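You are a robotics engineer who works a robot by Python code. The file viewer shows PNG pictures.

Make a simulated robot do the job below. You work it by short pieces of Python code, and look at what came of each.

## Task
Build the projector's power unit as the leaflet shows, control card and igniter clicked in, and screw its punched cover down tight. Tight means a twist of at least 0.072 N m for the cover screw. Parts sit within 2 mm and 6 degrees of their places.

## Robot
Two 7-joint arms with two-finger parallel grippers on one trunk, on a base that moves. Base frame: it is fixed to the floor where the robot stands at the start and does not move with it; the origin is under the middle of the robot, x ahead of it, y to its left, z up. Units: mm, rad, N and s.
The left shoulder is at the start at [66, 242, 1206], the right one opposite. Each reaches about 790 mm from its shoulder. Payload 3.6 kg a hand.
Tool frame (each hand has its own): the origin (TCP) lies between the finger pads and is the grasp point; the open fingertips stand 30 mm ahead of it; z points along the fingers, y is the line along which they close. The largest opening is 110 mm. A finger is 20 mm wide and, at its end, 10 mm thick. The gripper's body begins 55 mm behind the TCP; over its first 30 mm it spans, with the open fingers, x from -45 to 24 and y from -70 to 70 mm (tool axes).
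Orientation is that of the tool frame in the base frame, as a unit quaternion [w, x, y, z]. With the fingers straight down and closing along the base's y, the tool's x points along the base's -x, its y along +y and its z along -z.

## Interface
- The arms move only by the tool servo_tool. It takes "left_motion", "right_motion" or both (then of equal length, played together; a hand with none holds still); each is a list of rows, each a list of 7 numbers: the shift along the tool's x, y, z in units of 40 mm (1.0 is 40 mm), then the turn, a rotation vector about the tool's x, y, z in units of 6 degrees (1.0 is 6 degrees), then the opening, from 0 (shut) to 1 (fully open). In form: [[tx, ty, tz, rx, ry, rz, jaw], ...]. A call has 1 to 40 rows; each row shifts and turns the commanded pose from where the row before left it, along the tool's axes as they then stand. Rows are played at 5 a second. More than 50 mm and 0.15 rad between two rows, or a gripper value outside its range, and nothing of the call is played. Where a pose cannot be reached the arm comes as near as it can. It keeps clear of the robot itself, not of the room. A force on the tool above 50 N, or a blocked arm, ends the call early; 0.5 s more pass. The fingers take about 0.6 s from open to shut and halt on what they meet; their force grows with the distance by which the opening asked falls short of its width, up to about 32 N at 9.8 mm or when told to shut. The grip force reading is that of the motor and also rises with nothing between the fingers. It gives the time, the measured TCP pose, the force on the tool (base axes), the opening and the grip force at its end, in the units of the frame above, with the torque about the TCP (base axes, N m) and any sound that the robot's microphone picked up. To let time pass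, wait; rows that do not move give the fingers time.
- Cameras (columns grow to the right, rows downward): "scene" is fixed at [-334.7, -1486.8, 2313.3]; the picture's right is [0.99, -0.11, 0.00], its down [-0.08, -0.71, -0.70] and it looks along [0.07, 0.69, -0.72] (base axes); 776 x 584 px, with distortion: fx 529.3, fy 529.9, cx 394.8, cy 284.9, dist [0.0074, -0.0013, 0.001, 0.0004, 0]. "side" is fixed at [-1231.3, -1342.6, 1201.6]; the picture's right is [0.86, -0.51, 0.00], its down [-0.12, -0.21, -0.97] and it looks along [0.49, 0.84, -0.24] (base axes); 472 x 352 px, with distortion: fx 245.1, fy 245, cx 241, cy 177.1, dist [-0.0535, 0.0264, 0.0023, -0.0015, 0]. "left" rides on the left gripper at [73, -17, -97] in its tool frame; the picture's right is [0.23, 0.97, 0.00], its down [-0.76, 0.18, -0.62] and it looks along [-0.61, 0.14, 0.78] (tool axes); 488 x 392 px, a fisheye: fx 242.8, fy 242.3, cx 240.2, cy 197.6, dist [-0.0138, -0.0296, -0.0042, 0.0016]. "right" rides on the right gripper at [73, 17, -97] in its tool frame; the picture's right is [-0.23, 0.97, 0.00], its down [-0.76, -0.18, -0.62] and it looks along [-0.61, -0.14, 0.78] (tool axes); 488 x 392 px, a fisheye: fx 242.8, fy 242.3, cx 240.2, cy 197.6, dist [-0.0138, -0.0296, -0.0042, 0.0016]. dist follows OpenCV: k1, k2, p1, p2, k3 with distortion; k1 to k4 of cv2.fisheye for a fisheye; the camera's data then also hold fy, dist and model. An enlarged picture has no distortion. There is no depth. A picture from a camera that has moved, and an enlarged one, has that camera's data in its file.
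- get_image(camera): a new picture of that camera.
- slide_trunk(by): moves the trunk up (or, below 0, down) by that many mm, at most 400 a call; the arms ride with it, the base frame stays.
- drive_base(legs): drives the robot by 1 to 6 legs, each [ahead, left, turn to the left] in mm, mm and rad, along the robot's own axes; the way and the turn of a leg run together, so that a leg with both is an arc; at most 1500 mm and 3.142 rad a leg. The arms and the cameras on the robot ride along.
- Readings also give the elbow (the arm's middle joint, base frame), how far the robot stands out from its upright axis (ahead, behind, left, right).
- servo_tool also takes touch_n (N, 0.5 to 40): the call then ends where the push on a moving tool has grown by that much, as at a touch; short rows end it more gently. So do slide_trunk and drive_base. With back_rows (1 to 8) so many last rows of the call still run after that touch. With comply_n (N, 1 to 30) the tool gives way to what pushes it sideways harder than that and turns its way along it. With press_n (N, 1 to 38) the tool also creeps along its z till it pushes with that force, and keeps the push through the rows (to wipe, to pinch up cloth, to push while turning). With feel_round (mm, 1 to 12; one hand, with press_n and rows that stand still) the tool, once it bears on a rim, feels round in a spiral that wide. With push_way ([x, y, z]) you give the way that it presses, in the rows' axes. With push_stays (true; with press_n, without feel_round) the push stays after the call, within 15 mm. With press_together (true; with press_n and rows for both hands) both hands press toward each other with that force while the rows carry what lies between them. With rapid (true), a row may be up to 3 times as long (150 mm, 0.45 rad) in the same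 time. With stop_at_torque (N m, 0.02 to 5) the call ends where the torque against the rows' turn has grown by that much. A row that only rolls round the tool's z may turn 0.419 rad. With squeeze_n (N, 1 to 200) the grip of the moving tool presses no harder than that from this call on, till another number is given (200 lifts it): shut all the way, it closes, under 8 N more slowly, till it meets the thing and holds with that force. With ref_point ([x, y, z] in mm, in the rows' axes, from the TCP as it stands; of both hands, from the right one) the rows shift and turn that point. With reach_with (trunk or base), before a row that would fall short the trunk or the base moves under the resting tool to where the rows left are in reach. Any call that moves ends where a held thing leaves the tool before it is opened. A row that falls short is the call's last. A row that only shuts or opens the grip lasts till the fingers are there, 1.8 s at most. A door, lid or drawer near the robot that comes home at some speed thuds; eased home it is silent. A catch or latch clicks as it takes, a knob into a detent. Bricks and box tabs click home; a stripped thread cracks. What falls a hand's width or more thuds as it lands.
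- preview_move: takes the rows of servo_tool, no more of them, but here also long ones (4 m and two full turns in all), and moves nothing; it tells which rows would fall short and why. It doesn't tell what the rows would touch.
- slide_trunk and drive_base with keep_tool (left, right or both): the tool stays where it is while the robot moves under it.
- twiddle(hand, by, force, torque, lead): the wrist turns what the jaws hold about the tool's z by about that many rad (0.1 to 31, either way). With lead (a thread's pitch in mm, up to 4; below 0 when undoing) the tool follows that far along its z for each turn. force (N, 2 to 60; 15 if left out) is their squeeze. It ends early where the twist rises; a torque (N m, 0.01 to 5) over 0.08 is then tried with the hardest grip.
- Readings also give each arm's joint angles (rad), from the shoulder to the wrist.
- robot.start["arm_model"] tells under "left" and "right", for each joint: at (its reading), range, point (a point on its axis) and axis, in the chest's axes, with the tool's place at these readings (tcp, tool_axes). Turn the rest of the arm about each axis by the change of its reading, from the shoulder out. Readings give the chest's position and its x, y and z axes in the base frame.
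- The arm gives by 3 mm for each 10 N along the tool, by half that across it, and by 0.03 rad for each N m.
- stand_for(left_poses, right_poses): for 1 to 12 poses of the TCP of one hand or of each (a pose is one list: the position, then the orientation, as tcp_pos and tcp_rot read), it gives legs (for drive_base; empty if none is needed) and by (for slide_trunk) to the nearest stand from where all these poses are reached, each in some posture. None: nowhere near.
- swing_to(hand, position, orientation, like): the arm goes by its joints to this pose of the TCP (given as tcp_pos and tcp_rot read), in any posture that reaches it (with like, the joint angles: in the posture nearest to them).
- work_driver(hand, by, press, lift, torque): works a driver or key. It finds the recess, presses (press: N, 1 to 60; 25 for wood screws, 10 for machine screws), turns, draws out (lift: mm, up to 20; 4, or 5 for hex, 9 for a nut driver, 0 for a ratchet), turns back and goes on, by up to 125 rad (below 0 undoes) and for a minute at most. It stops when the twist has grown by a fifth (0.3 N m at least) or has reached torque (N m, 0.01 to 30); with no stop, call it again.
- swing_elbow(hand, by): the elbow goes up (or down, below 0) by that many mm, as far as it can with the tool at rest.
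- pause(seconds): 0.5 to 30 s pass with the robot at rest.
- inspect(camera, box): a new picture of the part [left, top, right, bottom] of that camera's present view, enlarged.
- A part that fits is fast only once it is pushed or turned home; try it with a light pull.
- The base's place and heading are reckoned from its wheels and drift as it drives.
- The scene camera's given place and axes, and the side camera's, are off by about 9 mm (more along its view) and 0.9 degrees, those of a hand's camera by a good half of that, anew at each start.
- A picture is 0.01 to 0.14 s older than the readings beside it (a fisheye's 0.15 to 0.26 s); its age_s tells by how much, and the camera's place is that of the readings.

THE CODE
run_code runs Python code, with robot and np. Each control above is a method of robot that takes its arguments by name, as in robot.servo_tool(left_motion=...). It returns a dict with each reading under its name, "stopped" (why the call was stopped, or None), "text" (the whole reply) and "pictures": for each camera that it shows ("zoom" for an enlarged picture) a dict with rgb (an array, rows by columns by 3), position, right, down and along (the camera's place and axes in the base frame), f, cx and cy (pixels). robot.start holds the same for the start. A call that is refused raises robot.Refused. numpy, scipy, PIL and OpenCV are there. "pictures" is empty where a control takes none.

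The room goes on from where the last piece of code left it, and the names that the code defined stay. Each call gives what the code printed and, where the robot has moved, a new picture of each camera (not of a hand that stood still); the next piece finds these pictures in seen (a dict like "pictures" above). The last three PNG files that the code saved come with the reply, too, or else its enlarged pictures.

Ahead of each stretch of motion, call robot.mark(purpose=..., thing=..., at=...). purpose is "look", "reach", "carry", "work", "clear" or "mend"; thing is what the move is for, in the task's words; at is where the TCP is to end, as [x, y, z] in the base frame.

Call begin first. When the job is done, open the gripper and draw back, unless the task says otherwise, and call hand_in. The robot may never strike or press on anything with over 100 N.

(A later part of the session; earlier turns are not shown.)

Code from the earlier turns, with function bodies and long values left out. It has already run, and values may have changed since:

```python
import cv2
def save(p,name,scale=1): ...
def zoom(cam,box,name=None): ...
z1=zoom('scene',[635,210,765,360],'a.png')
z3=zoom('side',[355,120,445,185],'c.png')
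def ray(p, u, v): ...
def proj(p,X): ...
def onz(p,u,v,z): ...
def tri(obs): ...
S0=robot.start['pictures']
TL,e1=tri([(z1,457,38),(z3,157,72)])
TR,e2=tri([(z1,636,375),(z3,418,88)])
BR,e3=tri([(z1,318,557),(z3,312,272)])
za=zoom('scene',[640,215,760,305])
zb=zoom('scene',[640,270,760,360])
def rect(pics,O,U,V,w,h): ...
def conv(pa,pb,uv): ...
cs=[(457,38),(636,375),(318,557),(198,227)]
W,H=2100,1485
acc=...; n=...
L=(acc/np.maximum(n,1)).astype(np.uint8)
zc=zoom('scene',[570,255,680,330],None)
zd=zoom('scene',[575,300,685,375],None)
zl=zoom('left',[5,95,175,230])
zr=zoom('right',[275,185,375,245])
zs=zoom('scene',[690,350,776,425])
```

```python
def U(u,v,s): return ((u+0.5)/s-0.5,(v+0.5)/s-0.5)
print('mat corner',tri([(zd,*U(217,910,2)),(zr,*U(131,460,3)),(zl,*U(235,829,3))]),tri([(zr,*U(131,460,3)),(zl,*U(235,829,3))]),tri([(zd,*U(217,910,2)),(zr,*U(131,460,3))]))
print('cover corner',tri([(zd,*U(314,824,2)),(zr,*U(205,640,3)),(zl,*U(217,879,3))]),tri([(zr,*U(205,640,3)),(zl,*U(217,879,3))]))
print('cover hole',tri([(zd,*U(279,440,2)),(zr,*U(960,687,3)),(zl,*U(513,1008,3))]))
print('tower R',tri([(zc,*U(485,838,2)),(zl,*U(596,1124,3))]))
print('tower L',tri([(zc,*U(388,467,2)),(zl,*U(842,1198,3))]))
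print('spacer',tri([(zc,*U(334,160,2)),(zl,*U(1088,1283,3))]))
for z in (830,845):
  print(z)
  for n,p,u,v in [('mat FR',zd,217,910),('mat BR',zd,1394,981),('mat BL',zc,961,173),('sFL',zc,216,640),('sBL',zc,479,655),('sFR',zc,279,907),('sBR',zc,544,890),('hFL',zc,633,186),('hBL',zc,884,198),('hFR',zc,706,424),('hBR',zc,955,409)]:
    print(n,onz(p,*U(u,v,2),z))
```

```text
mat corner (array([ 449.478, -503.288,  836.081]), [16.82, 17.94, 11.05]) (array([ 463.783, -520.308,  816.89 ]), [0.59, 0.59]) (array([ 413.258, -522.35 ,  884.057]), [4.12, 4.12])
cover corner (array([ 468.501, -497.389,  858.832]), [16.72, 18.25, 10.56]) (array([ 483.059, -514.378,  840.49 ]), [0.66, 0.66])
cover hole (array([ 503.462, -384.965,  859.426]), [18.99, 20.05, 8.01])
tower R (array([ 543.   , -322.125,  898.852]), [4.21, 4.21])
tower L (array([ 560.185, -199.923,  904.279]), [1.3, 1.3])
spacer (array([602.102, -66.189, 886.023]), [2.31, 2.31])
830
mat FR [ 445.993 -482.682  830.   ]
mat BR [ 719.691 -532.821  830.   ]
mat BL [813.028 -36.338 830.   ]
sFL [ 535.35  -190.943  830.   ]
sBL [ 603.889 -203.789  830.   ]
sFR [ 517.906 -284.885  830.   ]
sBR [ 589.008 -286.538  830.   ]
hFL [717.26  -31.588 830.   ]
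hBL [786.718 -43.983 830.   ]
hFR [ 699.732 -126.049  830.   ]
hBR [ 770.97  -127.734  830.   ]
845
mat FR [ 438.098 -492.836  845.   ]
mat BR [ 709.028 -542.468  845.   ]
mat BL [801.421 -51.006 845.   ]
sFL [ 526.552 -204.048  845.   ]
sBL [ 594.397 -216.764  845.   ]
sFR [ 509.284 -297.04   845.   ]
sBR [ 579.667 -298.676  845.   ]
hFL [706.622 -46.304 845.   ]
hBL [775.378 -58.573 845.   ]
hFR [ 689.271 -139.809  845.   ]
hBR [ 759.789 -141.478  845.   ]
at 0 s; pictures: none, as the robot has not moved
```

```python
import time
from scipy.spatial.transform import Rotation as Rot, Slerp
from scipy.optimize import least_squares
def q2R(q): return Rot.from_quat([q[1],q[2],q[3],q[0]]).as_matrix()
def R2q(R):
    q=Rot.from_matrix(R).as_quat(); return [float(q[3]),float(q[0]),float(q[1]),float(q[2])]
st=robot.start
for h in ('left','right'):
    R=q2R(st[h+'_tcp_rot']);p=S0[h]
    print(h,repr(st[h+'_tcp_rot']),R.T@(p['position']-np.array(st[h+'_tcp_pos'])),[list(np.round(R.T@p[k],4)) for k in('right','down','along')])
t=time.time()
zl2=zoom('left',[8,100,68,160]);zl3=zoom('left',[40,105,110,175]);print(time.time()-t)
zside=zoom('side',[345,150,405,180]);
save(np.hstack([zl2['rgb'],zl3['rgb']]),'a.png',2);save(zside,'b.png',3)
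zbase=zoom('scene',[350,270,600,460]);save(zbase,'c.png',1.5)
```

```text
left [0.0, -0.001, 1.0, -0.001] [ 71.535 -17.653 -97.865] [[np.float64(0.2266), np.float64(0.9741), np.float64(-0.002)], [np.float64(-0.7627), np.float64(0.176), np.float64(-0.6224)], [np.float64(-0.6058), np.float64(0.1426), np.float64(0.7827)]]
right [0.0, 0.0, 1.0, 0.0] [ 74.8  15.4 -95.7] [[np.float64(-0.2272), np.float64(0.9738), np.float64(0.0)], [np.float64(-0.7616), np.float64(-0.1778), np.float64(-0.6232)], [np.float64(-0.6068), np.float64(-0.1415), np.float64(0.7821)]]
1.058448314666748
at 0 s; pictures: a.png, b.png, c.png
```

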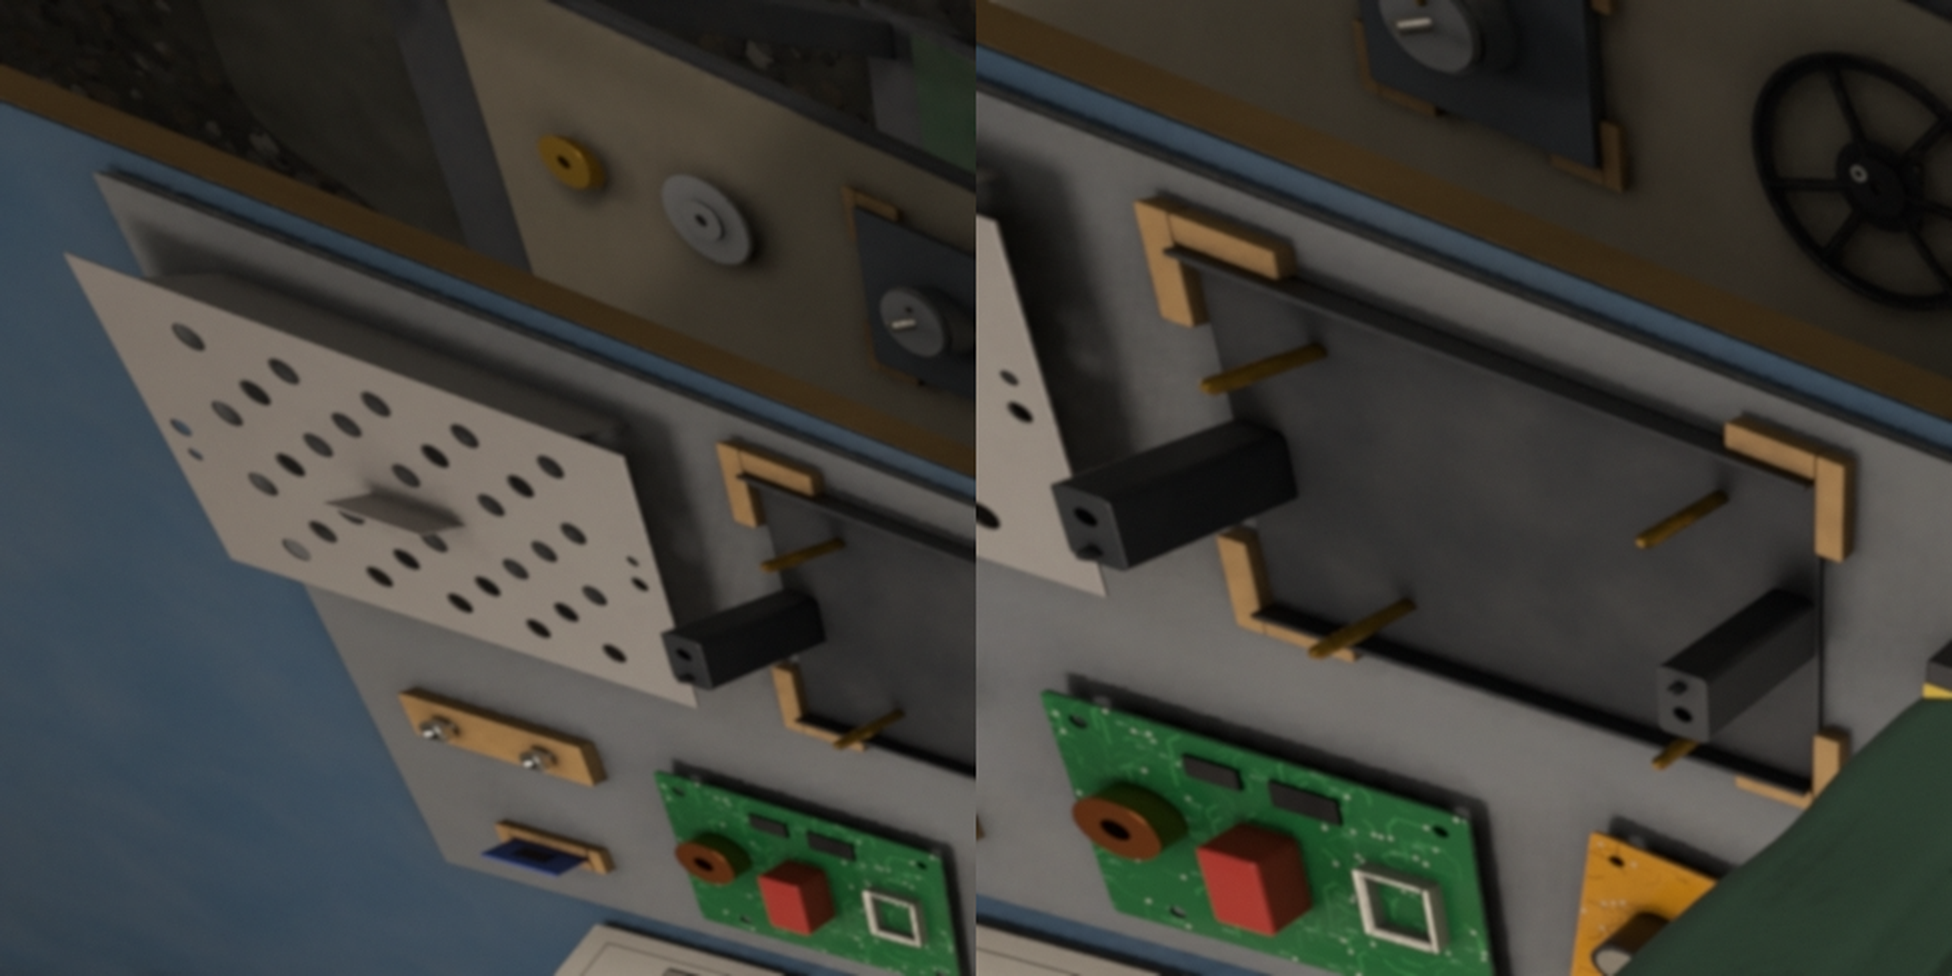

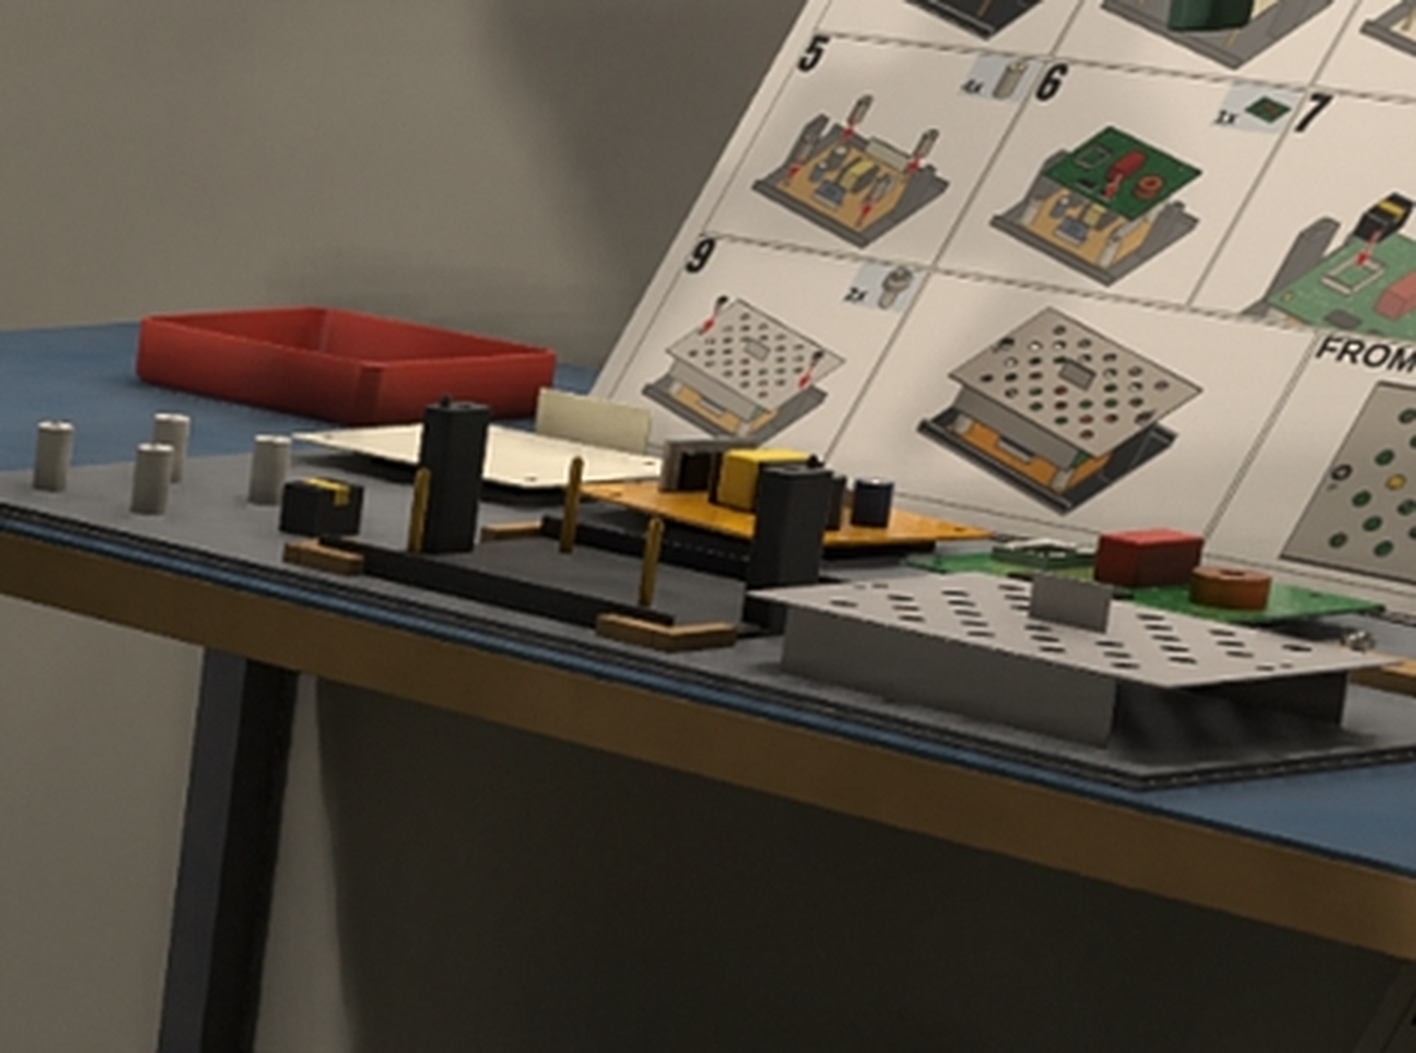

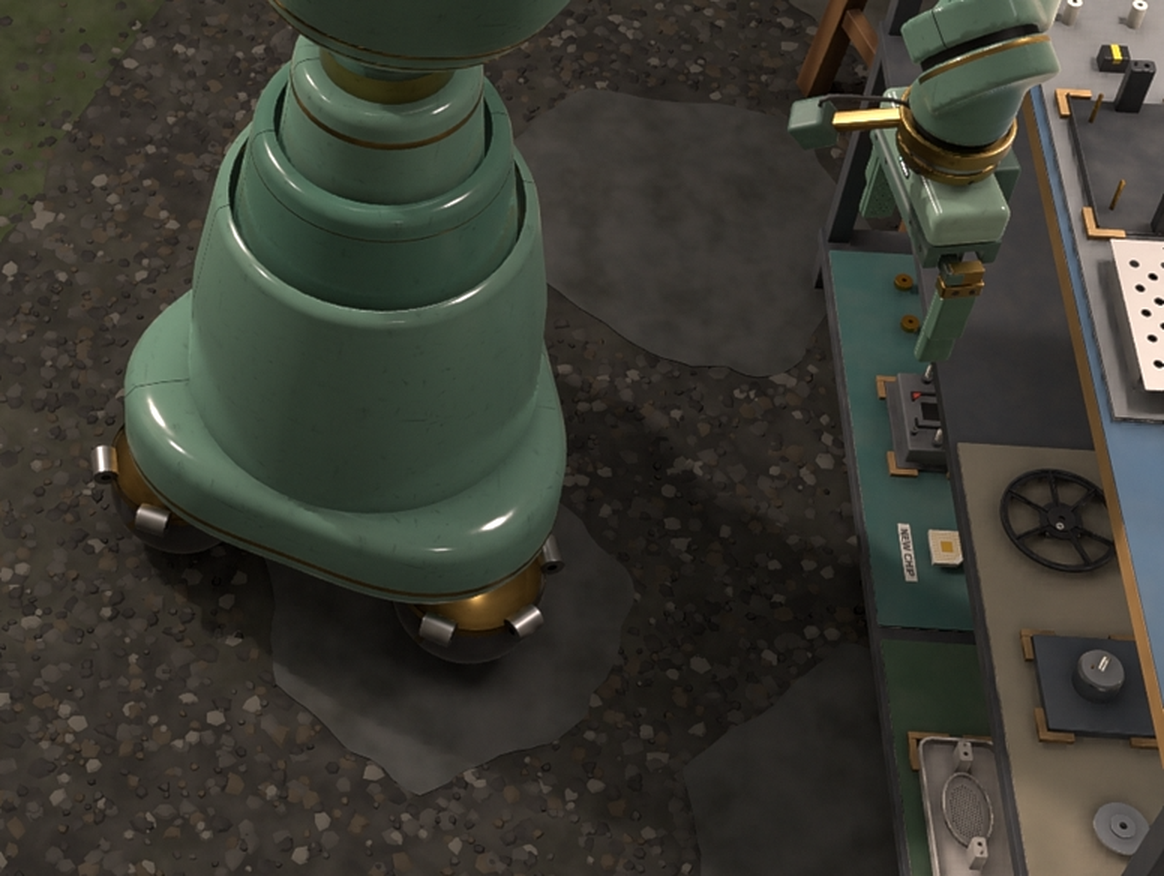

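```python
VIEWS={}  # id -> dict(cam,pos,R)
OBS=[]    # (view id, point name, unit ray in camera frame, sigma rad)
def camR(p):
    R=np.stack([p['right'],p['down'],p['along']],1).astype(float)
    u,_,vt=np.linalg.svd(R);return u@vt
def addview(vid,cam,p): VIEWS[vid]=dict(cam=cam,pos=np.array(p['position'],float),R=camR(p))
def addobs(vid,p,s,d,sig=1.0,off=(0,0)):
    for n,(u,v) in d.items():
        u,v=U(u-off[0],v-off[1],s)
        r=np.array([(u-p['cx'])/p['f'],(v-p['cy'])/p['f'],1.]);nr=np.linalg.norm(r)
        OBS.append((vid,n,r/nr,sig/p['f']/nr))
addview('scene','scene',zc);addview('side','side',zside);addview('L0','left',zl);addview('R0','right',zr)
addobs('scene',zc,2,dict(matBL=(961,173),twL=(388,467),twR=(485,838),sFL=(216,639),sBL=(479,654),sFR=(279,906),sBR=(544,889),tFL=(247,554),tBL=(514,568),tFR=(313,820),tBR=(581,803),spBL=(334,160),spFR=(166,270),spBR=(366,281),gFL=(847,880),gBL=(1121,897),oBR=(746,513),flapL=(962,210),flapR=(1007,338),shFL=(633,186),shFR=(706,424),shBL=(884,198),shBR=(955,409),jFL=(105,541),jFR=(205,986)))
addobs('scene',zd,2,dict(matFR=(217,910),matBR=(1394,981),cFR=(314,824),cFL=(205,364),cBR=(735,849),cBL=(606,389),chR=(518,812),chL=(410,395),cpR=(556,815),cpL=(375,393),c00=(353,747),c04=(279,440),gFR=(865,528),gBR=(1137,510),tor=(986,475)))
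addobs('R0',zr,3,dict(matFR=(131,460),cFR=(205,640),chR=(218,864),cpR=(213,901),chL=(1008,845),cpL=(1022,806),c00=(348,702),c04=(960,687)),0.5)
addobs('L0',zl2,2,dict(matFR=(95,175),matBR=(446,862),cFR=(65,254),cFL=(626,457),cBL=(697,708),cBR=(232,558),chR=(181,427),cpR=(195,454),chL=(640,584),cpL=(633,562),c00=(188,336),c04=(551,466)),0.7)
addobs('L0',zl3,2,dict(twR=(1086,516),twL=(1683,714),tFR=(1204,387),tFL=(1638,545),tBR=(1311,655),tBL=(1655,765),sFR=(1320,351),sFL=(1722,497),sBR=(1411,604),gFR=(1078,720),gFL=(1440,831),gBR=(1178,911),tor=(1115,828),oBR=(1617,861),jFR=(1136,205),jFL=(1846,465)),0.8)
addobs('L0',zl,3,dict(spBL=(1088,1283),spFL=(1103,1223)),0.6)
addobs('side',zside,3,dict(spFL=(55,424),spBL=(171,417),spFR=(154,447),spBR=(272,438),tFL=(423,468),tBL=(577,457),tFR=(655,518),twL=(457,405),twR=(798,468),cFL=(748,594),cFR=(1168,687),flapL=(541,390),flapR=(650,409),shFR=(530,477),shBR=(650,463),oBR=(617,494),matFR=(1140,777),sFR=(647,603),sBL=(567,551)),0.8)
addobs('scene',z1,1,dict(lTL=(457,38),lTR=(636,375),lBR=(318,557)));addobs('side',z3,1,dict(lTL=(157,72),lTR=(418,88),lBR=(312,272)),1.5)
CAMS=['scene','side','left','right']
def roughBA():
    names=sorted({o[1] for o in OBS if len({q[0] for q in OBS if q[1]==o[1]})>1})
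    idx={n:i for i,n in enumerate(names)}
    obs=[o for o in OBS if o[1] in idx]
    x0=np.zeros(24+3*len(names));x0[24:]=np.tile([600,-300,830],len(names))
    groups=[['matFR','matBR'],['cFR','cFL','cBR','cBL','chR','chL','c00','c04','cpL','cpR'],['tFL','tFR','tBL','tBR'],['sFL','sFR','sBL','sBR'],['twL','twR'],['spFL','spFR','spBL','spBR'],['lTL','lTR']]
    def f(x):
        P=x[24:].reshape(-1,3);r=[]
        cp={}
        for vid,v in VIEWS.items():
            c=x[6*CAMS.index(v['cam']):][:6]
            cp[vid]=(v['pos']+v['R']@c[:3],v['R']@Rot.from_rotvec(c[3:]/1000).as_matrix())
        for vid,n,d,s in obs:
            o,R=cp[vid];e=R.T@(P[idx[n]]-o);e/=np.linalg.norm(e);r+=list((e-d)/s)
        for i,c in enumerate(CAMS):
            k=1 if i<2 else .55
            r+=list(x[6*i:6*i+3]/(6*k))+list(x[6*i+3:6*i+6]/(10*k))
        for g in groups:
            z=np.array([P[idx[n],2] for n in g]);r+=list((z-z.mean())/0.1)
        return np.array(r)
    s=least_squares(f,x0,loss='soft_l1')
    return s,{n:s.x[24+3*i:][:3] for n,i in idx.items()}
s,P0=roughBA()
print(s.cost,s.x[:24].reshape(4,6))
for n in P0: print(n,P0[n])
C0={c:s.x[6*i:6*i+6].copy() for i,c in enumerate(CAMS)}
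```

```text
1968.2069428122377 [[  37.886   -3.388    1.849   69.889  -51.31   152.336]
 [ 234.319 -700.768 -104.273 -225.716 -160.123  288.656]
 [  -4.285   -2.82     4.309    4.558 -229.812  151.752]
 [   6.551   -4.296 -143.133  127.186    0.486   87.992]]
c00 [ 355.366 -461.389  942.31 ]
c04 [ 383.722 -372.362  942.353]
cBL [ 456.139 -380.499  942.402]
cBR [ 416.625 -513.569  942.37 ]
cFL [ 375.946 -342.586  942.345]
cFR [ 337.108 -479.614  942.303]
chL [ 417.01  -367.184  942.401]
chR [ 379.079 -485.941  942.335]
cpL [ 410.105 -364.512  942.368]
cpR [ 385.977 -488.273  942.361]
flapL [879.19  176.911 621.204]
flapR [844.745  94.102 646.651]
gBR [ 666.642 -302.499  751.368]
gFL [ 630.481 -186.525  748.933]
gFR [ 587.61  -303.856  771.385]
jFL [493.503 -21.705 770.806]
jFR [ 415.993 -207.705  797.893]
lBR [ 682.523 -402.936  741.29 ]
lTL [1093.448   85.524  883.217]
lTR [ 948.84  -393.914  883.223]
matBR [ 540.87  -571.596  922.304]
matFR [ 316.541 -482.157  922.229]
oBR [ 613.03  -100.131  813.262]
sBL [570.834 -89.234 763.977]
sBR [ 546.19  -176.371  763.953]
sFL [506.826 -62.299 763.984]
sFR [ 468.949 -183.025  763.993]
shBR [821.768  79.035 636.266]
shFR [718.129  48.415 688.275]
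spBL [633.321 130.723 750.992]
spBR [618.025  77.526 750.992]
spFL [591.214 164.157 750.998]
spFR [567.711 100.212 751.005]
tBL [577.406 -86.683 809.269]
tBR [ 543.409 -190.159  809.282]
tFL [504.405 -79.344 809.316]
tFR [ 466.172 -198.737  809.31 ]
tor [ 622.533 -300.032  776.902]
twL [546.975 -67.295 832.928]
twR [ 494.455 -232.465  832.957]
at 0 s; pictures: none, as the robot has not moved
```

```python
def campose(vid,C):
    v=VIEWS[vid];c=C[v['cam']]
    return v['pos']+v['R']@c[:3],v['R']@Rot.from_rotvec(c[3:]/1000).as_matrix()
def tri2(n,C):
    A=np.zeros((3,3));b=np.zeros(3)
    for vid,m,d,s in OBS:
        if m==n:
            o,R=campose(vid,C);dd=R@d;M=np.eye(3)-np.outer(dd,dd);A+=M;b+=M@o
    return np.linalg.solve(A,b)
def roughBA():
    names=sorted({o[1] for o in OBS if len({q[0] for q in OBS if q[1]==o[1]})>1})
    idx={n:i for i,n in enumerate(names)}
    obs=[o for o in OBS if o[1] in idx]
    Z={c:np.zeros(6) for c in CAMS}
    x0=np.zeros(24+3*len(names));x0[24:]=np.concatenate([tri2(n,Z) for n in names])
    groups=[['matFR','matBR'],['cFR','cFL','cBR','cBL','chR','chL','c00','c04','cpL','cpR'],['tFL','tFR','tBL','tBR'],['sFL','sFR','sBL','sBR'],['twL','twR'],['spFL','spFR','spBL','spBR'],['lTL','lTR']]
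    def f(x):
        P=x[24:].reshape(-1,3);r=[]
        C={c:x[6*i:6*i+6] for i,c in enumerate(CAMS)}
        cp={vid:campose(vid,C) for vid in VIEWS}
        for vid,n,d,s in obs:
            o,R=cp[vid];e=R.T@(P[idx[n]]-o);e/=np.linalg.norm(e);r+=list((e-d)/s)
        for i,c in enumerate(CAMS):
            k=1 if i<2 else .55
            r+=list(x[6*i:6*i+3]/(6*k))+list(x[6*i+3:6*i+6]/(10*k))
        for g in groups:
            z=np.array([P[idx[n],2] for n in g]);r+=list((z-z.mean())/0.2)
        return np.array(r)
    s=least_squares(f,x0,method='lm')
    rr=np.linalg.norm(s.fun[:3*len(obs)].reshape(-1,3),axis=1)
    print([(o[0],o[1],round(e,1)) for o,e in zip(obs,rr) if e>1.5])
    return s,{n:s.x[24+3*i:][:3] for n,i in idx.items()}
s,P0=roughBA()
print(s.cost,s.x[:24].reshape(4,6))
C0={c:s.x[6*i:6*i+6].copy() for i,c in enumerate(CAMS)}
Oc=(P0['twL']+P0['twR'])/2;l=P0['twL']-P0['twR'];ps0=np.arctan2(-l[0],l[1]);print(Oc,np.degrees(ps0))
def Rz(a): return Rot.from_rotvec([0,0,a]).as_matrix()
for n in P0: print(n,P0[n].round(1),(Rz(ps0).T@(P0[n]-[Oc[0],Oc[1],P0['matFR'][2]])).round(1))
```

```text
[('scene', 'twL', np.float64(8.9)), ('scene', 'twR', np.float64(5.1)), ('scene', 'sFL', np.float64(7.2)), ('scene', 'sBL', np.float64(5.3)), ('scene', 'sFR', np.float64(5.9)), ('scene', 'sBR', np.float64(16.1)), ('scene', 'tFL', np.float64(11.9)), ('scene', 'tBL', np.float64(14.5)), ('scene', 'tFR', np.float64(2.9)), ('scene', 'tBR', np.float64(12.5)), ('scene', 'spBL', np.float64(27.1)), ('scene', 'spFR', np.float64(13.6)), ('scene', 'spBR', np.float64(23.3)), ('scene', 'gFL', np.float64(8.7)), ('scene', 'oBR', np.float64(30.8)), ('scene', 'shFR', np.float64(3.5)), ('scene', 'shBR', np.float64(2.5)), ('scene', 'jFL', np.float64(11.3)), ('scene', 'jFR', np.float64(8.8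)), ('scene', 'matFR', np.float64(9.0)), ('scene', 'matBR', np.float64(19.4)), ('scene', 'cFR', np.float64(4.0)), ('scene', 'cFL', np.float64(12.0)), ('scene', 'cBR', np.float64(7.4)), ('scene', 'cBL', np.float64(12.9)), ('scene', 'chR', np.float64(10.5)), ('scene', 'chL', np.float64(9.2)), ('scene', 'cpR', np.float64(12.3)), ('scene', 'cpL', np.float64(10.4)), ('scene', 'c00', np.float64(4.6)), ('scene', 'c04', np.float64(12.9)), ('scene', 'gFR', np.float64(1.7)), ('scene', 'gBR', np.float64(10.0)), ('scene', 'tor', np.float64(3.1)), ('R0', 'matFR', np.float64(3.7)), ('R0', 'cFR', np.float64(4.4)), ('R0', 'chR', np.float64(4.1)), ('R0', 'cpR', np.float64(5.7)), ('R0', 'cpL', np.float64(1.6)), ('R0', 'c00', np.float64(2.3)), ('R0', 'c04', np.float64(4.7)), ('L0', 'matFR', np.float64(20.2)), ('L0', 'matBR', np.float64(31.4)), ('L0', 'cFR', np.float64(16.7)), ('L0', 'cFL', np.float64(20.2)), ('L0', 'cBL', np.float64(18.4)), ('L0', 'cBR', np.float64(5.8)), ('L0', 'chR', np.float64(4.8)), ('L0', 'cpR', np.float64(5.3)), ('L0', 'chL', np.float64(15.4)), ('L0', 'cpL', np.float64(15.0)), ('L0', 'c00', np.float64(11.4)), ('L0', 'c04', np.float64(11.8)), ('L0', 'twR', np.float64(24.9)), ('L0', 'twL', np.float64(9.8)), ('L0', 'tFR', np.float64(22.5)), ('L0', 'tFL', np.float64(9.3)), ('L0', 'tBR', np.float64(11.6)), ('L0', 'tBL', np.float64(11.8)), ('L0', 'sFR', np.float64(17.3)), ('L0', 'sFL', np.float64(5.2)), ('L0', 'sBR', np.float64(12.2)), ('L0', 'gFR', np.float64(1.7)), ('L0', 'gFL', np.float64(9.0)), ('L0', 'gBR', np.float64(11.7)), ('L0', 'tor', np.float64(3.3)), ('L0', 'oBR', np.float64(12.5)), ('L0', 'jFR', np.float64(6.7)), ('L0', 'jFL', np.float64(8.4)), ('L0', 'spBL', np.float64(37.4)), ('L0', 'spFL', np.float64(40.1)), ('side', 'spFL', np.float64(35.8)), ('side', 'spBL',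 np.float64(52.7)), ('side', 'spFR', np.float64(26.8)), ('side', 'spBR', np.float64(51.4)), ('side', 'tFL', np.float64(50.7)), ('side', 'tBL', np.float64(15.6)), ('side', 'tFR', np.float64(54.4)), ('side', 'twL', np.float64(34.2)), ('side', 'twR', np.float64(40.5)), ('side', 'cFL', np.float64(22.4)), ('side', 'cFR', np.float64(28.5)), ('side', 'shFR', np.float64(5.5)), ('side', 'shBR', np.float64(3.9)), ('side', 'oBR', np.float64(32.7)), ('side', 'matFR', np.float64(22.8)), ('side', 'sFR', np.float64(54.7)), ('side', 'sBL', np.float64(12.4)), ('scene', 'lTL', np.float64(10.1)), ('scene', 'lTR', np.float64(10.6)), ('side', 'lTL', np.float64(25.2)), ('side', 'lTR', np.float64(26.9))]
29991.828896848096 [[ -29.14   133.51    71.421  116.437  -22.778  119.05 ]
 [ 357.557 -494.445  -24.747  -51.1   -182.865  545.313]
 [   8.397  -68.606   84.466  -70.894 -276.826  157.058]
 [  13.076  -74.763  -66.558   88.584   41.229  103.131]]
[ 522.292 -136.739  789.419] -19.137409202609202
c00 [ 358.1 -441.1  863.5] [ -55.4 -341.4   21.7]
c04 [ 388.2 -352.6  864.8] [ -55.9 -247.9   23. ]
cBL [ 460.2 -362.9  866.9] [  15.5 -234.    25.2]
cBR [ 415.9 -496.7  865.3] [  17.5 -375.    23.5]
cFL [ 384.6 -321.   864.9] [ -69.7 -219.2   23.1]
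cFR [ 339.5 -459.4  861.9] [ -66.9 -364.7   20.1]
chL [ 420.6 -348.   866.3] [ -26.8 -232.9   24.5]
chR [ 380.4 -466.1  864.4] [ -26.  -357.6   22.7]
cpL [ 413.9 -345.2  866. ] [ -34.  -232.5   24.2]
cpR [ 387.3 -468.4  864.7] [ -18.8 -357.6   22.9]
flapL [871.9 174.8 626.9] [ 228.2  408.9 -214.8]
flapR [854.5 115.5 624.4] [ 231.2  347.2 -217.4]
gBR [ 669.8 -291.   714.5] [ 190.   -97.4 -127.3]
gFL [ 633.  -176.4  715.2] [ 117.6   -1.1 -126.6]
gFR [ 589.6 -289.3  722.7] [ 113.6 -122.  -119.1]
jFL [495.1 -16.9 739.6] [ -65.   104.3 -102.2]
jFR [ 432.1 -192.3  737. ] [ -67.   -82.1 -104.8]
lBR [ 818.7 -242.8  507.8] [ 314.8   -3.  -334. ]
lTL [1296.2  308.7  690.6] [ 585.1  674.6 -151.2]
lTR [1098.1 -260.2  690.5] [ 584.5   72.1 -151.3]
matBR [ 537.  -562.2  848. ] [ 153.4 -397.2    6.2]
matFR [ 321.1 -460.9  841.8] [ -83.8 -372.2    0. ]
oBR [619.9 -93.6 764.2] [ 78.1  72.7 -77.6]
sBL [571.3 -80.1 731. ] [  27.7   69.6 -110.8]
sBR [ 545.2 -162.1  729.5] [  29.9  -16.4 -112.3]
sFL [508.6 -54.5 730.6] [ -39.8   73.2 -111.1]
sFR [ 475.4 -161.   731.9] [ -36.3  -38.3 -109.9]
shBR [833.1 104.3 611.2] [ 214.6  329.6 -230.6]
shFR [702.3  35.9 690.5] [ 113.4  222.1 -151.3]
spBL [496.1 -75.7 900.3] [-44.8  49.1  58.5]
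spBR [ 486.1 -108.2  897.9] [-43.6  15.1  56.1]
spFL [452.7 -65.6 900.4] [-89.   44.5  58.6]
spFR [446.2 -87.9 898.6] [-87.9  21.2  56.8]
tBL [575.8 -82.1 769.4] [ 32.7  69.2 -72.4]
tBR [ 540.9 -175.1  769.3] [ 30.2 -30.2 -72.5]
tFL [509.1 -69.2 771.6] [-34.6  59.5 -70.2]
tFR [ 471.  -175.   771.4] [-35.9 -53.  -70.4]
tor [ 624.2 -286.8  732.2] [ 145.5 -108.3 -109.6]
twL [548.3 -61.9 789.6] [  0.   79.3 -52.2]
twR [ 496.3 -211.6  789.2] [  0.  -79.3 -52.6]
at 0 s; pictures: none, as the robot has not moved
```

```python
d3=dict(twR=(1086,516),twL=(1683,714),tFR=(1204,387),tFL=(1638,545),tBR=(1311,655),tBL=(1655,765),sFR=(1320,351),sFL=(1722,497),sBR=(1411,604),gFR=(1078,720),gFL=(1440,831),gBR=(1178,911),tor=(1115,828),oBR=(1617,861),jFR=(1136,205),jFL=(1846,465))
OBS[:]=[o for o in OBS if not(o[0]=='L0' and o[1] in d3)]
addobs('L0',zl3,2,d3,0.8,off=(976,0))
s,P0=roughBA()
print(s.cost,s.x[:24].reshape(4,6))
C0={c:s.x[6*i:6*i+6].copy() for i,c in enumerate(CAMS)}
Oc=(P0['twL']+P0['twR'])/2;l=P0['twL']-P0['twR'];ps0=np.arctan2(-l[0],l[1]);print(Oc,np.degrees(ps0))
for n in P0: print(n,P0[n].round(1),(Rz(ps0).T@(P0[n]-[Oc[0],Oc[1],P0['matFR'][2]])).round(1))
```

```text
[('scene', 'twL', np.float64(4.1)), ('scene', 'twR', np.float64(2.3)), ('scene', 'sFL', np.float64(2.8)), ('scene', 'sBR', np.float64(2.2)), ('scene', 'tFL', np.float64(3.5)), ('scene', 'tBL', np.float64(4.2)), ('scene', 'tBR', np.float64(2.3)), ('scene', 'spBL', np.float64(2.6)), ('scene', 'gFL', np.float64(2.5)), ('scene', 'oBR', np.float64(31.5)), ('scene', 'jFR', np.float64(1.6)), ('scene', 'matBR', np.float64(1.8)), ('scene', 'cFR', np.float64(1.5)), ('scene', 'cBL', np.float64(1.9)), ('scene', 'chR', np.float64(1.6)), ('scene', 'gBR', np.float64(1.6)), ('L0', 'matBR', np.float64(1.8)), ('L0', 'cFL',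 np.float64(1.7)), ('L0', 'cBL', np.float64(1.5)), ('L0', 'spBL', np.float64(4.6)), ('L0', 'spFL', np.float64(2.3)), ('side', 'spBL', np.float64(2.2)), ('side', 'spBR', np.float64(2.2)), ('side', 'tBL', np.float64(3.5)), ('side', 'twL', np.float64(2.3)), ('side', 'twR', np.float64(3.9)), ('side', 'cFR', np.float64(1.6)), ('side', 'oBR', np.float64(29.0)), ('side', 'sFR', np.float64(8.1)), ('side', 'sBL', np.float64(4.4)), ('L0', 'twL', np.float64(2.3)), ('L0', 'tFL', np.float64(2.2)), ('L0', 'tBR', np.float64(1.8)), ('L0', 'tBL', np.float64(2.5)), ('L0', 'sFR', np.float64(1.7)), ('L0', 'sFL', np.float64(1.9)), ('L0', 'sBR', np.float64(1.5)), ('L0', 'gFL', np.float64(2.4)), ('L0', 'gBR', np.float64(1.7)), ('L0', 'oBR', np.float64(19.5))]
1340.8992327290764 [[ 19.598   5.028   7.356 -16.921   4.219  -5.335]
 [-26.828  35.282   9.063   4.036  20.331 -28.197]
 [ -2.725   5.921  -9.486  11.592  11.433  -1.597]
 [ -0.715   3.011  -0.879  -5.636   4.17  -11.575]]
[ 573.708 -288.102  878.862] -10.282375323914213
c00 [ 499.6 -492.8  848. ] [ -36.3 -214.7   23.7]
c04 [ 516.7 -399.1  847.9] [ -36.3 -119.4   23.6]
cBL [ 605.4 -390.8  847.8] [ 49.6 -95.4  23.5]
cBR [ 579.9 -530.3  847.9] [  49.3 -237.2   23.6]
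cFL [ 507.3 -373.6  847.8] [-50.1 -96.   23.5]
cFR [ 482.  -513.8  847.9] [ -50.  -238.4   23.7]
chL [ 555.1 -388.8  847.9] [  -0.3 -102.4   23.6]
chR [ 532.1 -515.7  847.9] [  -0.3 -231.3   23.7]
cpL [ 546.4 -387.3  847.9] [  -9.2 -102.5   23.6]
cpR [ 540.9 -517.2  847.9] [   8.6 -231.3   23.6]
flapL [ 788.4 -131.3  859.6] [183.3 192.6  35.3]
flapR [ 779.6 -180.   860.1] [183.3 143.1  35.9]
gBR [ 731.7 -431.   833.3] [ 181.  -112.4    9. ]
gFL [ 678.  -338.5  833.3] [111.6 -30.9   9. ]
gFR [ 660.8 -430.2  833.8] [ 111.1 -124.3    9.5]
jFL [ 530.1 -199.8  827.5] [-58.7  79.1   3.2]
jFR [ 501.3 -355.1  831.3] [-59.3 -78.8   7. ]
lBR [ 756.1 -525.2  833.6] [ 221.7 -200.8    9.3]
lTL [ 960.6 -154.3 1097.4] [356.8 200.7 273.1]
lTR [ 891.6 -556.5 1097.5] [ 360.7 -207.3  273.2]
matBR [ 736.7 -566.7  824.1] [ 210.1 -245.    -0.2]
matFR [ 463.1 -520.   824.3] [ -67.4 -247.9    0. ]
oBR [ 657.4 -255.9  869.7] [76.6 46.6 45.4]
sBL [ 614.9 -250.3  828. ] [33.8 44.6  3.7]
sBR [ 601.9 -328.5  827.6] [ 34.9 -34.8   3.4]
sFL [ 547.8 -235.4  827.6] [-34.9  47.2   3.3]
sFR [ 531.1 -328.1  828. ] [-34.8 -47.    3.7]
shBR [ 767.5 -189.   842.6] [173.  132.1  18.3]
shFR [ 699.2 -185.6  840.7] [105.1 123.3  16.4]
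spBL [631.5 -83.3 849.1] [ 20.3 211.9  24.8]
spBR [ 621.8 -131.8  849.3] [ 19.4 162.3  25. ]
spFL [581.1 -70.2 849.1] [-31.6 215.7  24.8]
spFR [ 568.4 -121.9  849.2] [-34.9 162.6  24.9]
tBL [ 616.5 -247.8  861.4] [34.9 47.3 37.2]
tBR [ 601.6 -329.1  861.5] [ 34.8 -35.3  37.2]
tFL [ 547.9 -236.3  861.4] [-34.7  46.4  37.2]
tFR [ 530.4 -328.3  861.5] [-35.4 -47.3  37.2]
tor [ 691.3 -424.5  844.1] [ 140.  -113.2   19.8]
twL [ 585.4 -223.9  878.8] [-0.  65.3 54.5]
twR [ 562.1 -352.3  878.9] [ -0.  -65.3  54.7]
at 0 s; pictures: none, as the robot has not moved
```

```python
OBS[:]=[((o[0],'oBL')+o[2:] if (o[0]=='L0' and o[1]=='oBR') else o) for o in OBS if not(o[0]=='side' and o[1] in('sFR','sBL'))]
addobs('scene',zc,2,dict(oBL=(765,735),oFL=(1042,781),oFR=(1012,528)))
s,P0=roughBA()
print(s.cost,s.x[:24].reshape(4,6))
C0={c:s.x[6*i:6*i+6].copy() for i,c in enumerate(CAMS)}
Oc=(P0['twL']+P0['twR'])/2;l=P0['twL']-P0['twR'];ps0=np.arctan2(-l[0],l[1]);print(Oc,np.degrees(ps0))
O0=np.array([Oc[0],Oc[1],P0['matFR'][2]])
toT=lambda X:Rz(ps0).T@(np.array(X)-O0)
toB=lambda X:Rz(ps0)@np.array(X,float)+O0
for n in P0: print(n,toT(P0[n]).round(1),end='; ')
def fixp(p,cam,C):
    q=dict(p);R=camR(p);c=C[cam];q['position']=p['position']+R@c[:3];R=R@Rot.from_rotvec(c[3:]/1000).as_matrix()
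    q['right'],q['down'],q['along']=R.T;return q
print()
zb_=fixp(zbase,'scene',C0)
for n,u,v,z in [('wheel roller',560,555,90),('roller2',542,620,90),('skirt',566,440,170),('table edge',1032,95,821),('table edge',1164,650,821),('shelf',820,240,150),('shelf',893,870,150)]:
    X=onz(zb_,*U(u,v,1.5),z);print(n,X,toT(X))
R_DOWN=np.diag([-1.,1,-1])
def Rt(yaw_deg): return Rz(ps0+np.radians(yaw_deg))@R_DOWN
def pose(X,yaw): return list(map(float,toB(X)))+R2q(Rt(yaw))
poses=[pose([183,168,50],90),pose([45,0,40],90),pose([140,55,45],90),pose([0,0,45],-90),pose([180,-180,40],90),pose([-35,215,40],90),pose([0,-167,55],90),pose([110,-195,40],0),pose([0,65,90],0),pose([0,-65,90],0)]
print(robot.stand_for(right_poses=poses))
```

```text
Traceback (most recent call last):
  File "code10", line 3, in <module>
    s,P0=roughBA()
         ~~~~~~~^^
  File "code8", line 29, in roughBA
    s=least_squares(f,x0,method='lm')
  File "code8", line 27, in f
    z=np.array([P[idx[n],2] for n in g]);r+=list((z-z.mean())/0.2)
                  ~~~^^^
KeyError: 'sBL'
at 0 s; pictures: none, as the robot has not moved
```

```python
def roughBA():
    names=sorted({o[1] for o in OBS if len({q[0] for q in OBS if q[1]==o[1]})>1})
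    idx={n:i for i,n in enumerate(names)}
    obs=[o for o in OBS if o[1] in idx]
    Z={c:np.zeros(6) for c in CAMS}
    x0=np.zeros(24+3*len(names));x0[24:]=np.concatenate([tri2(n,Z) for n in names])
    groups=[['matFR','matBR'],['cFR','cFL','cBR','cBL','chR','chL','c00','c04','cpL','cpR'],['tFL','tFR','tBL','tBR'],['sFL','sFR','sBR'],['twL','twR'],['spFL','spFR','spBL','spBR'],['lTL','lTR']]
    def f(x):
        P=x[24:].reshape(-1,3);r=[]
        C={c:x[6*i:6*i+6] for i,c in enumerate(CAMS)}
        cp={vid:campose(vid,C) for vid in VIEWS}
        for vid,n,d,s in obs:
            o,R=cp[vid];e=R.T@(P[idx[n]]-o);e/=np.linalg.norm(e);r+=list((e-d)/s)
        for i,c in enumerate(CAMS):
            k=1 if i<2 else .55
            r+=list(x[6*i:6*i+3]/(6*k))+list(x[6*i+3:6*i+6]/(10*k))
        for g in groups:
            z=np.array([P[idx[n],2] for n in g]);r+=list((z-z.mean())/0.2)
        return np.array(r)
    s=least_squares(f,x0,method='lm')
    rr=np.linalg.norm(s.fun[:3*len(obs)].reshape(-1,3),axis=1)
    print([(o[0],o[1],round(float(e),1)) for o,e in zip(obs,rr) if e>1.5])
    return s,{n:s.x[24+3*i:][:3] for n,i in idx.items()}
s,P0=roughBA()
print(s.cost,s.x[:24].reshape(4,6))
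C0={c:s.x[6*i:6*i+6].copy() for i,c in enumerate(CAMS)}
Oc=(P0['twL']+P0['twR'])/2;l=P0['twL']-P0['twR'];ps0=np.arctan2(-l[0],l[1]);print(Oc,np.degrees(ps0))
O0=np.array([Oc[0],Oc[1],P0['matFR'][2]])
toT=lambda X:Rz(ps0).T@(np.array(X)-O0)
toB=lambda X:Rz(ps0)@np.array(X,float)+O0
for n in P0: print(n,toT(P0[n]).round(1),end='; ')
def fixp(p,cam,C):
    q=dict(p);R=camR(p);c=C[cam];q['position']=p['position']+R@c[:3];R=R@Rot.from_rotvec(c[3:]/1000).as_matrix()
    q['right'],q['down'],q['along']=R.T;return q
print()
zb_=fixp(zbase,'scene',C0)
for n,u,v,z in [('wheel roller',560,555,90),('roller2',542,620,90),('skirt',566,440,170),('table edge',1032,95,821),('table edge',1164,650,821),('shelf',820,240,150),('shelf',893,870,150)]:
    X=onz(zb_,*U(u,v,1.5),z);print(n,X,toT(X))
R_DOWN=np.diag([-1.,1,-1])
def Rt(yaw_deg): return Rz(ps0+np.radians(yaw_deg))@R_DOWN
def pose(X,yaw): return list(map(float,toB(X)))+R2q(Rt(yaw))
poses=[pose([183,168,50],90),pose([45,0,40],90),pose([140,55,45],90),pose([0,0,45],-90),pose([180,-180,40],90),pose([-35,215,40],90),pose([0,-167,55],90),pose([110,-195,40],0),pose([0,65,90],0),pose([0,-65,90],0)]
print(robot.stand_for(right_poses=poses))
```

```text
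[('scene', 'jFR', 1.8), ('side', 'twL', 2.5), ('side', 'twR', 1.9)]
25.407851236538843 [[ -0.62    7.407  -5.881 -13.219  10.623   0.089]
 [ -0.429   0.745   7.574  -2.143   6.357  -2.029]
 [  0.385   0.017   0.658   5.883  -1.965  -1.246]
 [  0.208   0.269  -1.781  -2.194   2.666  -7.067]]
[ 572.935 -286.465  875.672] -10.463124941937268
c00 [ -36.3 -215.5   23.7]; c04 [ -36.  -119.7   23.7]; cBL [ 50.3 -96.3  23.6]; cBR [  49.7 -239.2   23.6]; cFL [-50.  -95.7  23.5]; cFR [ -50.1 -239.3   23.6]; chL [   0.  -102.7   23.7]; chR [  -0.2 -232.4   23.7]; cpL [  -8.8 -102.8   23.7]; cpR [   8.7 -232.4   23.6]; flapL [193.7 206.   26.7]; flapR [193.4 155.6  27.1]; gBR [ 182.1 -115.    10.3]; gFL [112.2 -32.5  10.5]; gFR [ 111.8 -126.2   10.4]; jFL [-59.   79.4   5.8]; jFR [-59.1 -78.5   7.6]; lBR [ 231.2 -193.6   -2.2]; lTL [378.5 223.7 259.5]; lTR [ 378.8 -195.8  259.5]; matBR [ 211.7 -248.7   -0. ]; matFR [ -67.7 -248.7    0. ]; oBL [102.5  17.4  10.3]; oBR [115.5  98.8  10.4]; sBR [ 35.6 -35.5   3.5]; sFL [-34.4  47.2   3.5]; sFR [-34.6 -46.9   3.6]; shBR [182.5 144.    9.7]; shFR [111.9 132.5  10.5]; spBL [ 22.5 215.1  24.6]; spBR [ 22.3 166.9  24.7]; spFL [-33.  215.1  24.7]; spFR [-32.5 167.1  24.6]; tBL [34.9 47.1 38. ]; tBR [ 35.  -35.8  38. ]; tFL [-34.7  46.7  38. ]; tFR [-35.5 -46.9  38. ]; tor [ 140.9 -115.4   20.8]; twL [-0.  65.3 55. ]; twR [ -0.  -65.3  55. ]; 
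wheel roller [ 203.334 -147.718   90.   ] [-388.651   69.319 -730.641]
roller2 [ 168.461 -222.162   90.   ] [-409.426  -10.22  -730.641]
skirt [219.847 -58.568 170.   ] [-388.603  159.986 -650.641]
table edge [ 511.411 -196.799  821.   ] [-76.784  77.002   0.359]
table edge [ 423.433 -710.796  821.   ] [ -69.956 -444.425    0.359]
shelf [573.001 194.367 150.   ] [ -87.255  472.849 -670.641]
shelf [ 425.937 -552.067  150.   ] [ -96.319 -287.881 -670.641]
{'stopped': None, 'text': 'legs: [[225.0, 0.0, 0.0]]\nby: -100.0', 'legs': [[225.0, 0.0, 0.0]], 'by': -100.0, 'pictures': {}}
at 0 s; pictures: scene, side
```

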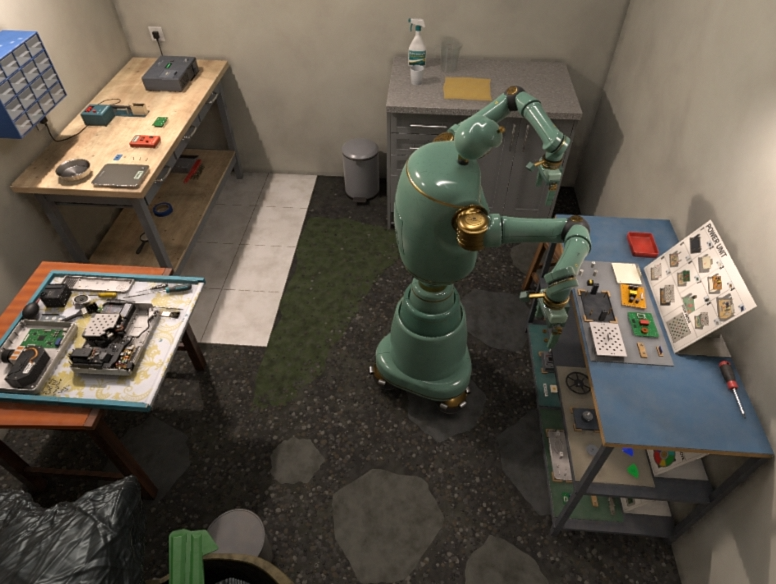

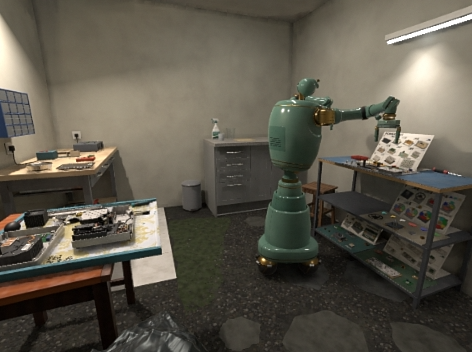

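```python
AM=robot.start['arm_model']
def fk(h,q):
    m=AM[h];R=np.eye(3);t=np.zeros(3);pts=[]
    for i in range(7):
        a=np.array(m['axis'][i]);a=a/np.linalg.norm(a);p=np.array(m['point'][i])
        pts.append(R@p+t)
        Ri=Rot.from_rotvec(a*(q[i]-m['at'][i])).as_matrix();ti=p-Ri@p
        t=R@ti+t;R=R@Ri
    return R@np.array(m['tcp'])+t,R@np.array(m['tool_axes']).T,pts
def ik(h,cp,cR,X,R,q0):
    rg=np.array(AM[h]['range']);Xc=cR.T@(X-cp);Rc=cR.T@R
    def f(q):
        p,r,_=fk(h,q);return np.r_[(p-Xc),200*Rot.from_matrix(r.T@Rc).as_rotvec(),1.0*(q-q0)]
    s=least_squares(f,np.clip(q0,rg[:,0]+1e-3,rg[:,1]-1e-3),bounds=(rg[:,0],rg[:,1]))
    return s.x,np.linalg.norm(s.fun[:6]),cR@fk(h,s.x)[2][3]+cp
cp0=np.array(st['chest position']);cR0=np.array(st['chest axes']).T
targets=[('tray0',[0,0,150],0),('tray90',[0,0,150],90),('sheet',[193,181,45],90),('sheetup',[193,181,130],90),('sh tray',[46,0,40],90),('or',[145,55,45],90),('mid',[60,20,130],0),('or tray',[0,0,40],-90),('card',[180,-180,40],-90),('card tray',[-30,0,45],-90),('sp',[-33,215,40],-90),('sp',[-33,215,40],0),('green',[145,-80,45],0),('cover',[0,-167,55],90),('screw',[110,-195,40],0),('tw',[0,65,90],0),('tw',[0,-65,90],0)]
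for dx,dy,th,dz in [(220,0,0,-100),(220,-10,-0.18,-100)]:
    print(dx,dy,th,dz)
    cp=Rz(th)@cp0+[dx,dy,dz];cR=Rz(th)@cR0;q=np.array(AM['right']['at'])
    print('shoulder T',toT(cp+cR@np.array([19.4,-241.6,0])))
    for n,X,y in targets:
        q,e,el=ik('right',cp,cR,toB(X),Rt(y),q);print(n,y,q.round(2),round(e,1),el.round(0))
```

```text
220 0 0 -100
shoulder T [-289.379   -8.427  284.921]
tray0 0 [ 2.75 -0.4   2.57  2.29  0.66  1.01  1.93] 23.3 [ 453. -135. 1349.]
tray90 90 [ 2.75 -0.4   2.57  2.29  0.66  1.02  0.36] 23.3 [ 453. -135. 1349.]
sheet 90 [ 1.98 -0.4   2.57  0.93  0.37  1.46  1.13] 36.9 [ 576. -135. 1162.]
sheetup 90 [ 2.14 -0.4   2.57  0.93  0.26  1.66  1.07] 37.9 [ 563. -135. 1208.]
sh tray 90 [ 2.34 -0.4   2.57  2.11  1.06  0.9   0.24] 14.3 [ 537. -135. 1261.]
or 90 [ 2.22 -0.4   2.57  1.64  0.73  1.06  0.69] 14.4 [ 554. -135. 1230.]
mid 0 [ 2.58 -0.4   2.57  2.04  0.66  1.1   2.03] 24.7 [ 494. -135. 1315.]
or tray -90 [ 2.37 -0.4   2.57  2.34  1.33  0.9   3.  ] 26.4 [ 532. -135. 1269.]
card -90 [ 1.47 -0.11  1.42  1.36  1.16  2.01  3.  ] 0.1 [ 593. -235. 1037.]
card tray -90 [ 2.41 -0.4   2.57  2.41  1.29  0.9   3.  ] 27.2 [ 525. -135. 1278.]
sp -90 [ 2.23 -0.4   2.57  2.13  1.04  1.52  3.  ] 184.7 [ 553. -135. 1232.]
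sp 0 [ 2.22 -0.4   2.57  2.08  1.    1.52  1.51] 184.5 [ 554. -135. 1230.]
green 0 [ 2.03 -0.33  2.18  1.69  0.93  1.25  1.79] 0.0 [ 579. -165. 1188.]
cover 90 [2.67 0.33 2.54 2.17 0.25 0.37 0.66] 0.0 [ 472. -358. 1331.]
screw 0 [2.25 0.14 2.4  1.68 0.63 0.87 1.84] 0.0 [ 559. -305. 1248.]
tw 0 [ 2.52 -0.4   2.57  2.25  0.93  1.12  1.7 ] 69.7 [ 506. -135. 1303.]
tw 0 [ 2.47 -0.38  2.42  2.32  1.    0.92  1.6 ] 0.0 [ 514. -143. 1297.]
220 -10 -0.18 -100
shoulder T [-329.803  -34.25   284.921]
tray0 0 [ 2.63 -0.4   2.57  2.06  0.62  1.32  1.76] 76.5 [ 454. -190. 1326.]
tray90 90 [ 2.63 -0.4   2.57  2.06  0.62  1.32  0.19] 76.5 [ 454. -190. 1325.]
sheet 90 [ 1.62 -0.4   2.24  0.03  0.27  1.89  1.34] 24.1 [ 549. -214. 1063.]
sheetup 90 [ 1.77 -0.4   2.23  0.03  0.22  2.11  1.22] 25.0 [ 552. -215. 1110.]
sh tray 90 [ 1.54 -0.1   2.15  0.03 -0.01  2.49  0.67] 160.5 [ 545. -308. 1040.]
or 90 [ 1.6  -0.19  2.29  0.03  0.08  2.16  0.99] 83.6 [ 551. -277. 1056.]
mid 0 [ 2.43 -0.4   2.57  1.7   0.54  1.44  1.96] 76.7 [ 494. -197. 1282.]
or tray -90 [ 2.31 -0.4   2.57  2.11  1.11  1.14  3.  ] 77.5 [ 512. -200. 1253.]
card -90 [1.1  0.   0.54 1.17 1.5  2.71 3.  ] 0.4 [ 507. -325.  950.]
card tray -90 [ 0.18 -0.4  -0.02  2.38  1.25  2.86  3.  ] 71.8 [ 308. -148.  821.]
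sp -90 [ 0.1  -0.4  -0.49  2.27  1.29  2.86  3.  ] 142.7 [ 283. -131.  823.]
sp 0 [ 0.22 -0.4  -0.6   2.06  1.45  2.86  2.23] 65.6 [ 315. -134.  828.]
green 0 [ 1.04 -0.36  0.64  1.5   1.08  2.82  1.25] 0.0 [ 504. -213.  941.]
cover 90 [ 1.05 -0.4   0.97  2.02  0.73  2.86 -1.05] 13.8 [ 502. -206.  939.]
screw 0 [ 1.05 -0.17  0.79  1.54  1.04  2.86  0.94] 0.0 [ 503. -275.  933.]
tw 0 [ 0.27 -0.4  -0.23  2.29  1.26  2.86  1.68] 94.5 [ 332. -146.  828.]
tw 0 [ 0.5  -0.4   0.25  2.25  1.09  2.86  1.14] 86.9 [ 392. -170.  846.]
at 0 s; pictures: none, as the robot has not moved
```

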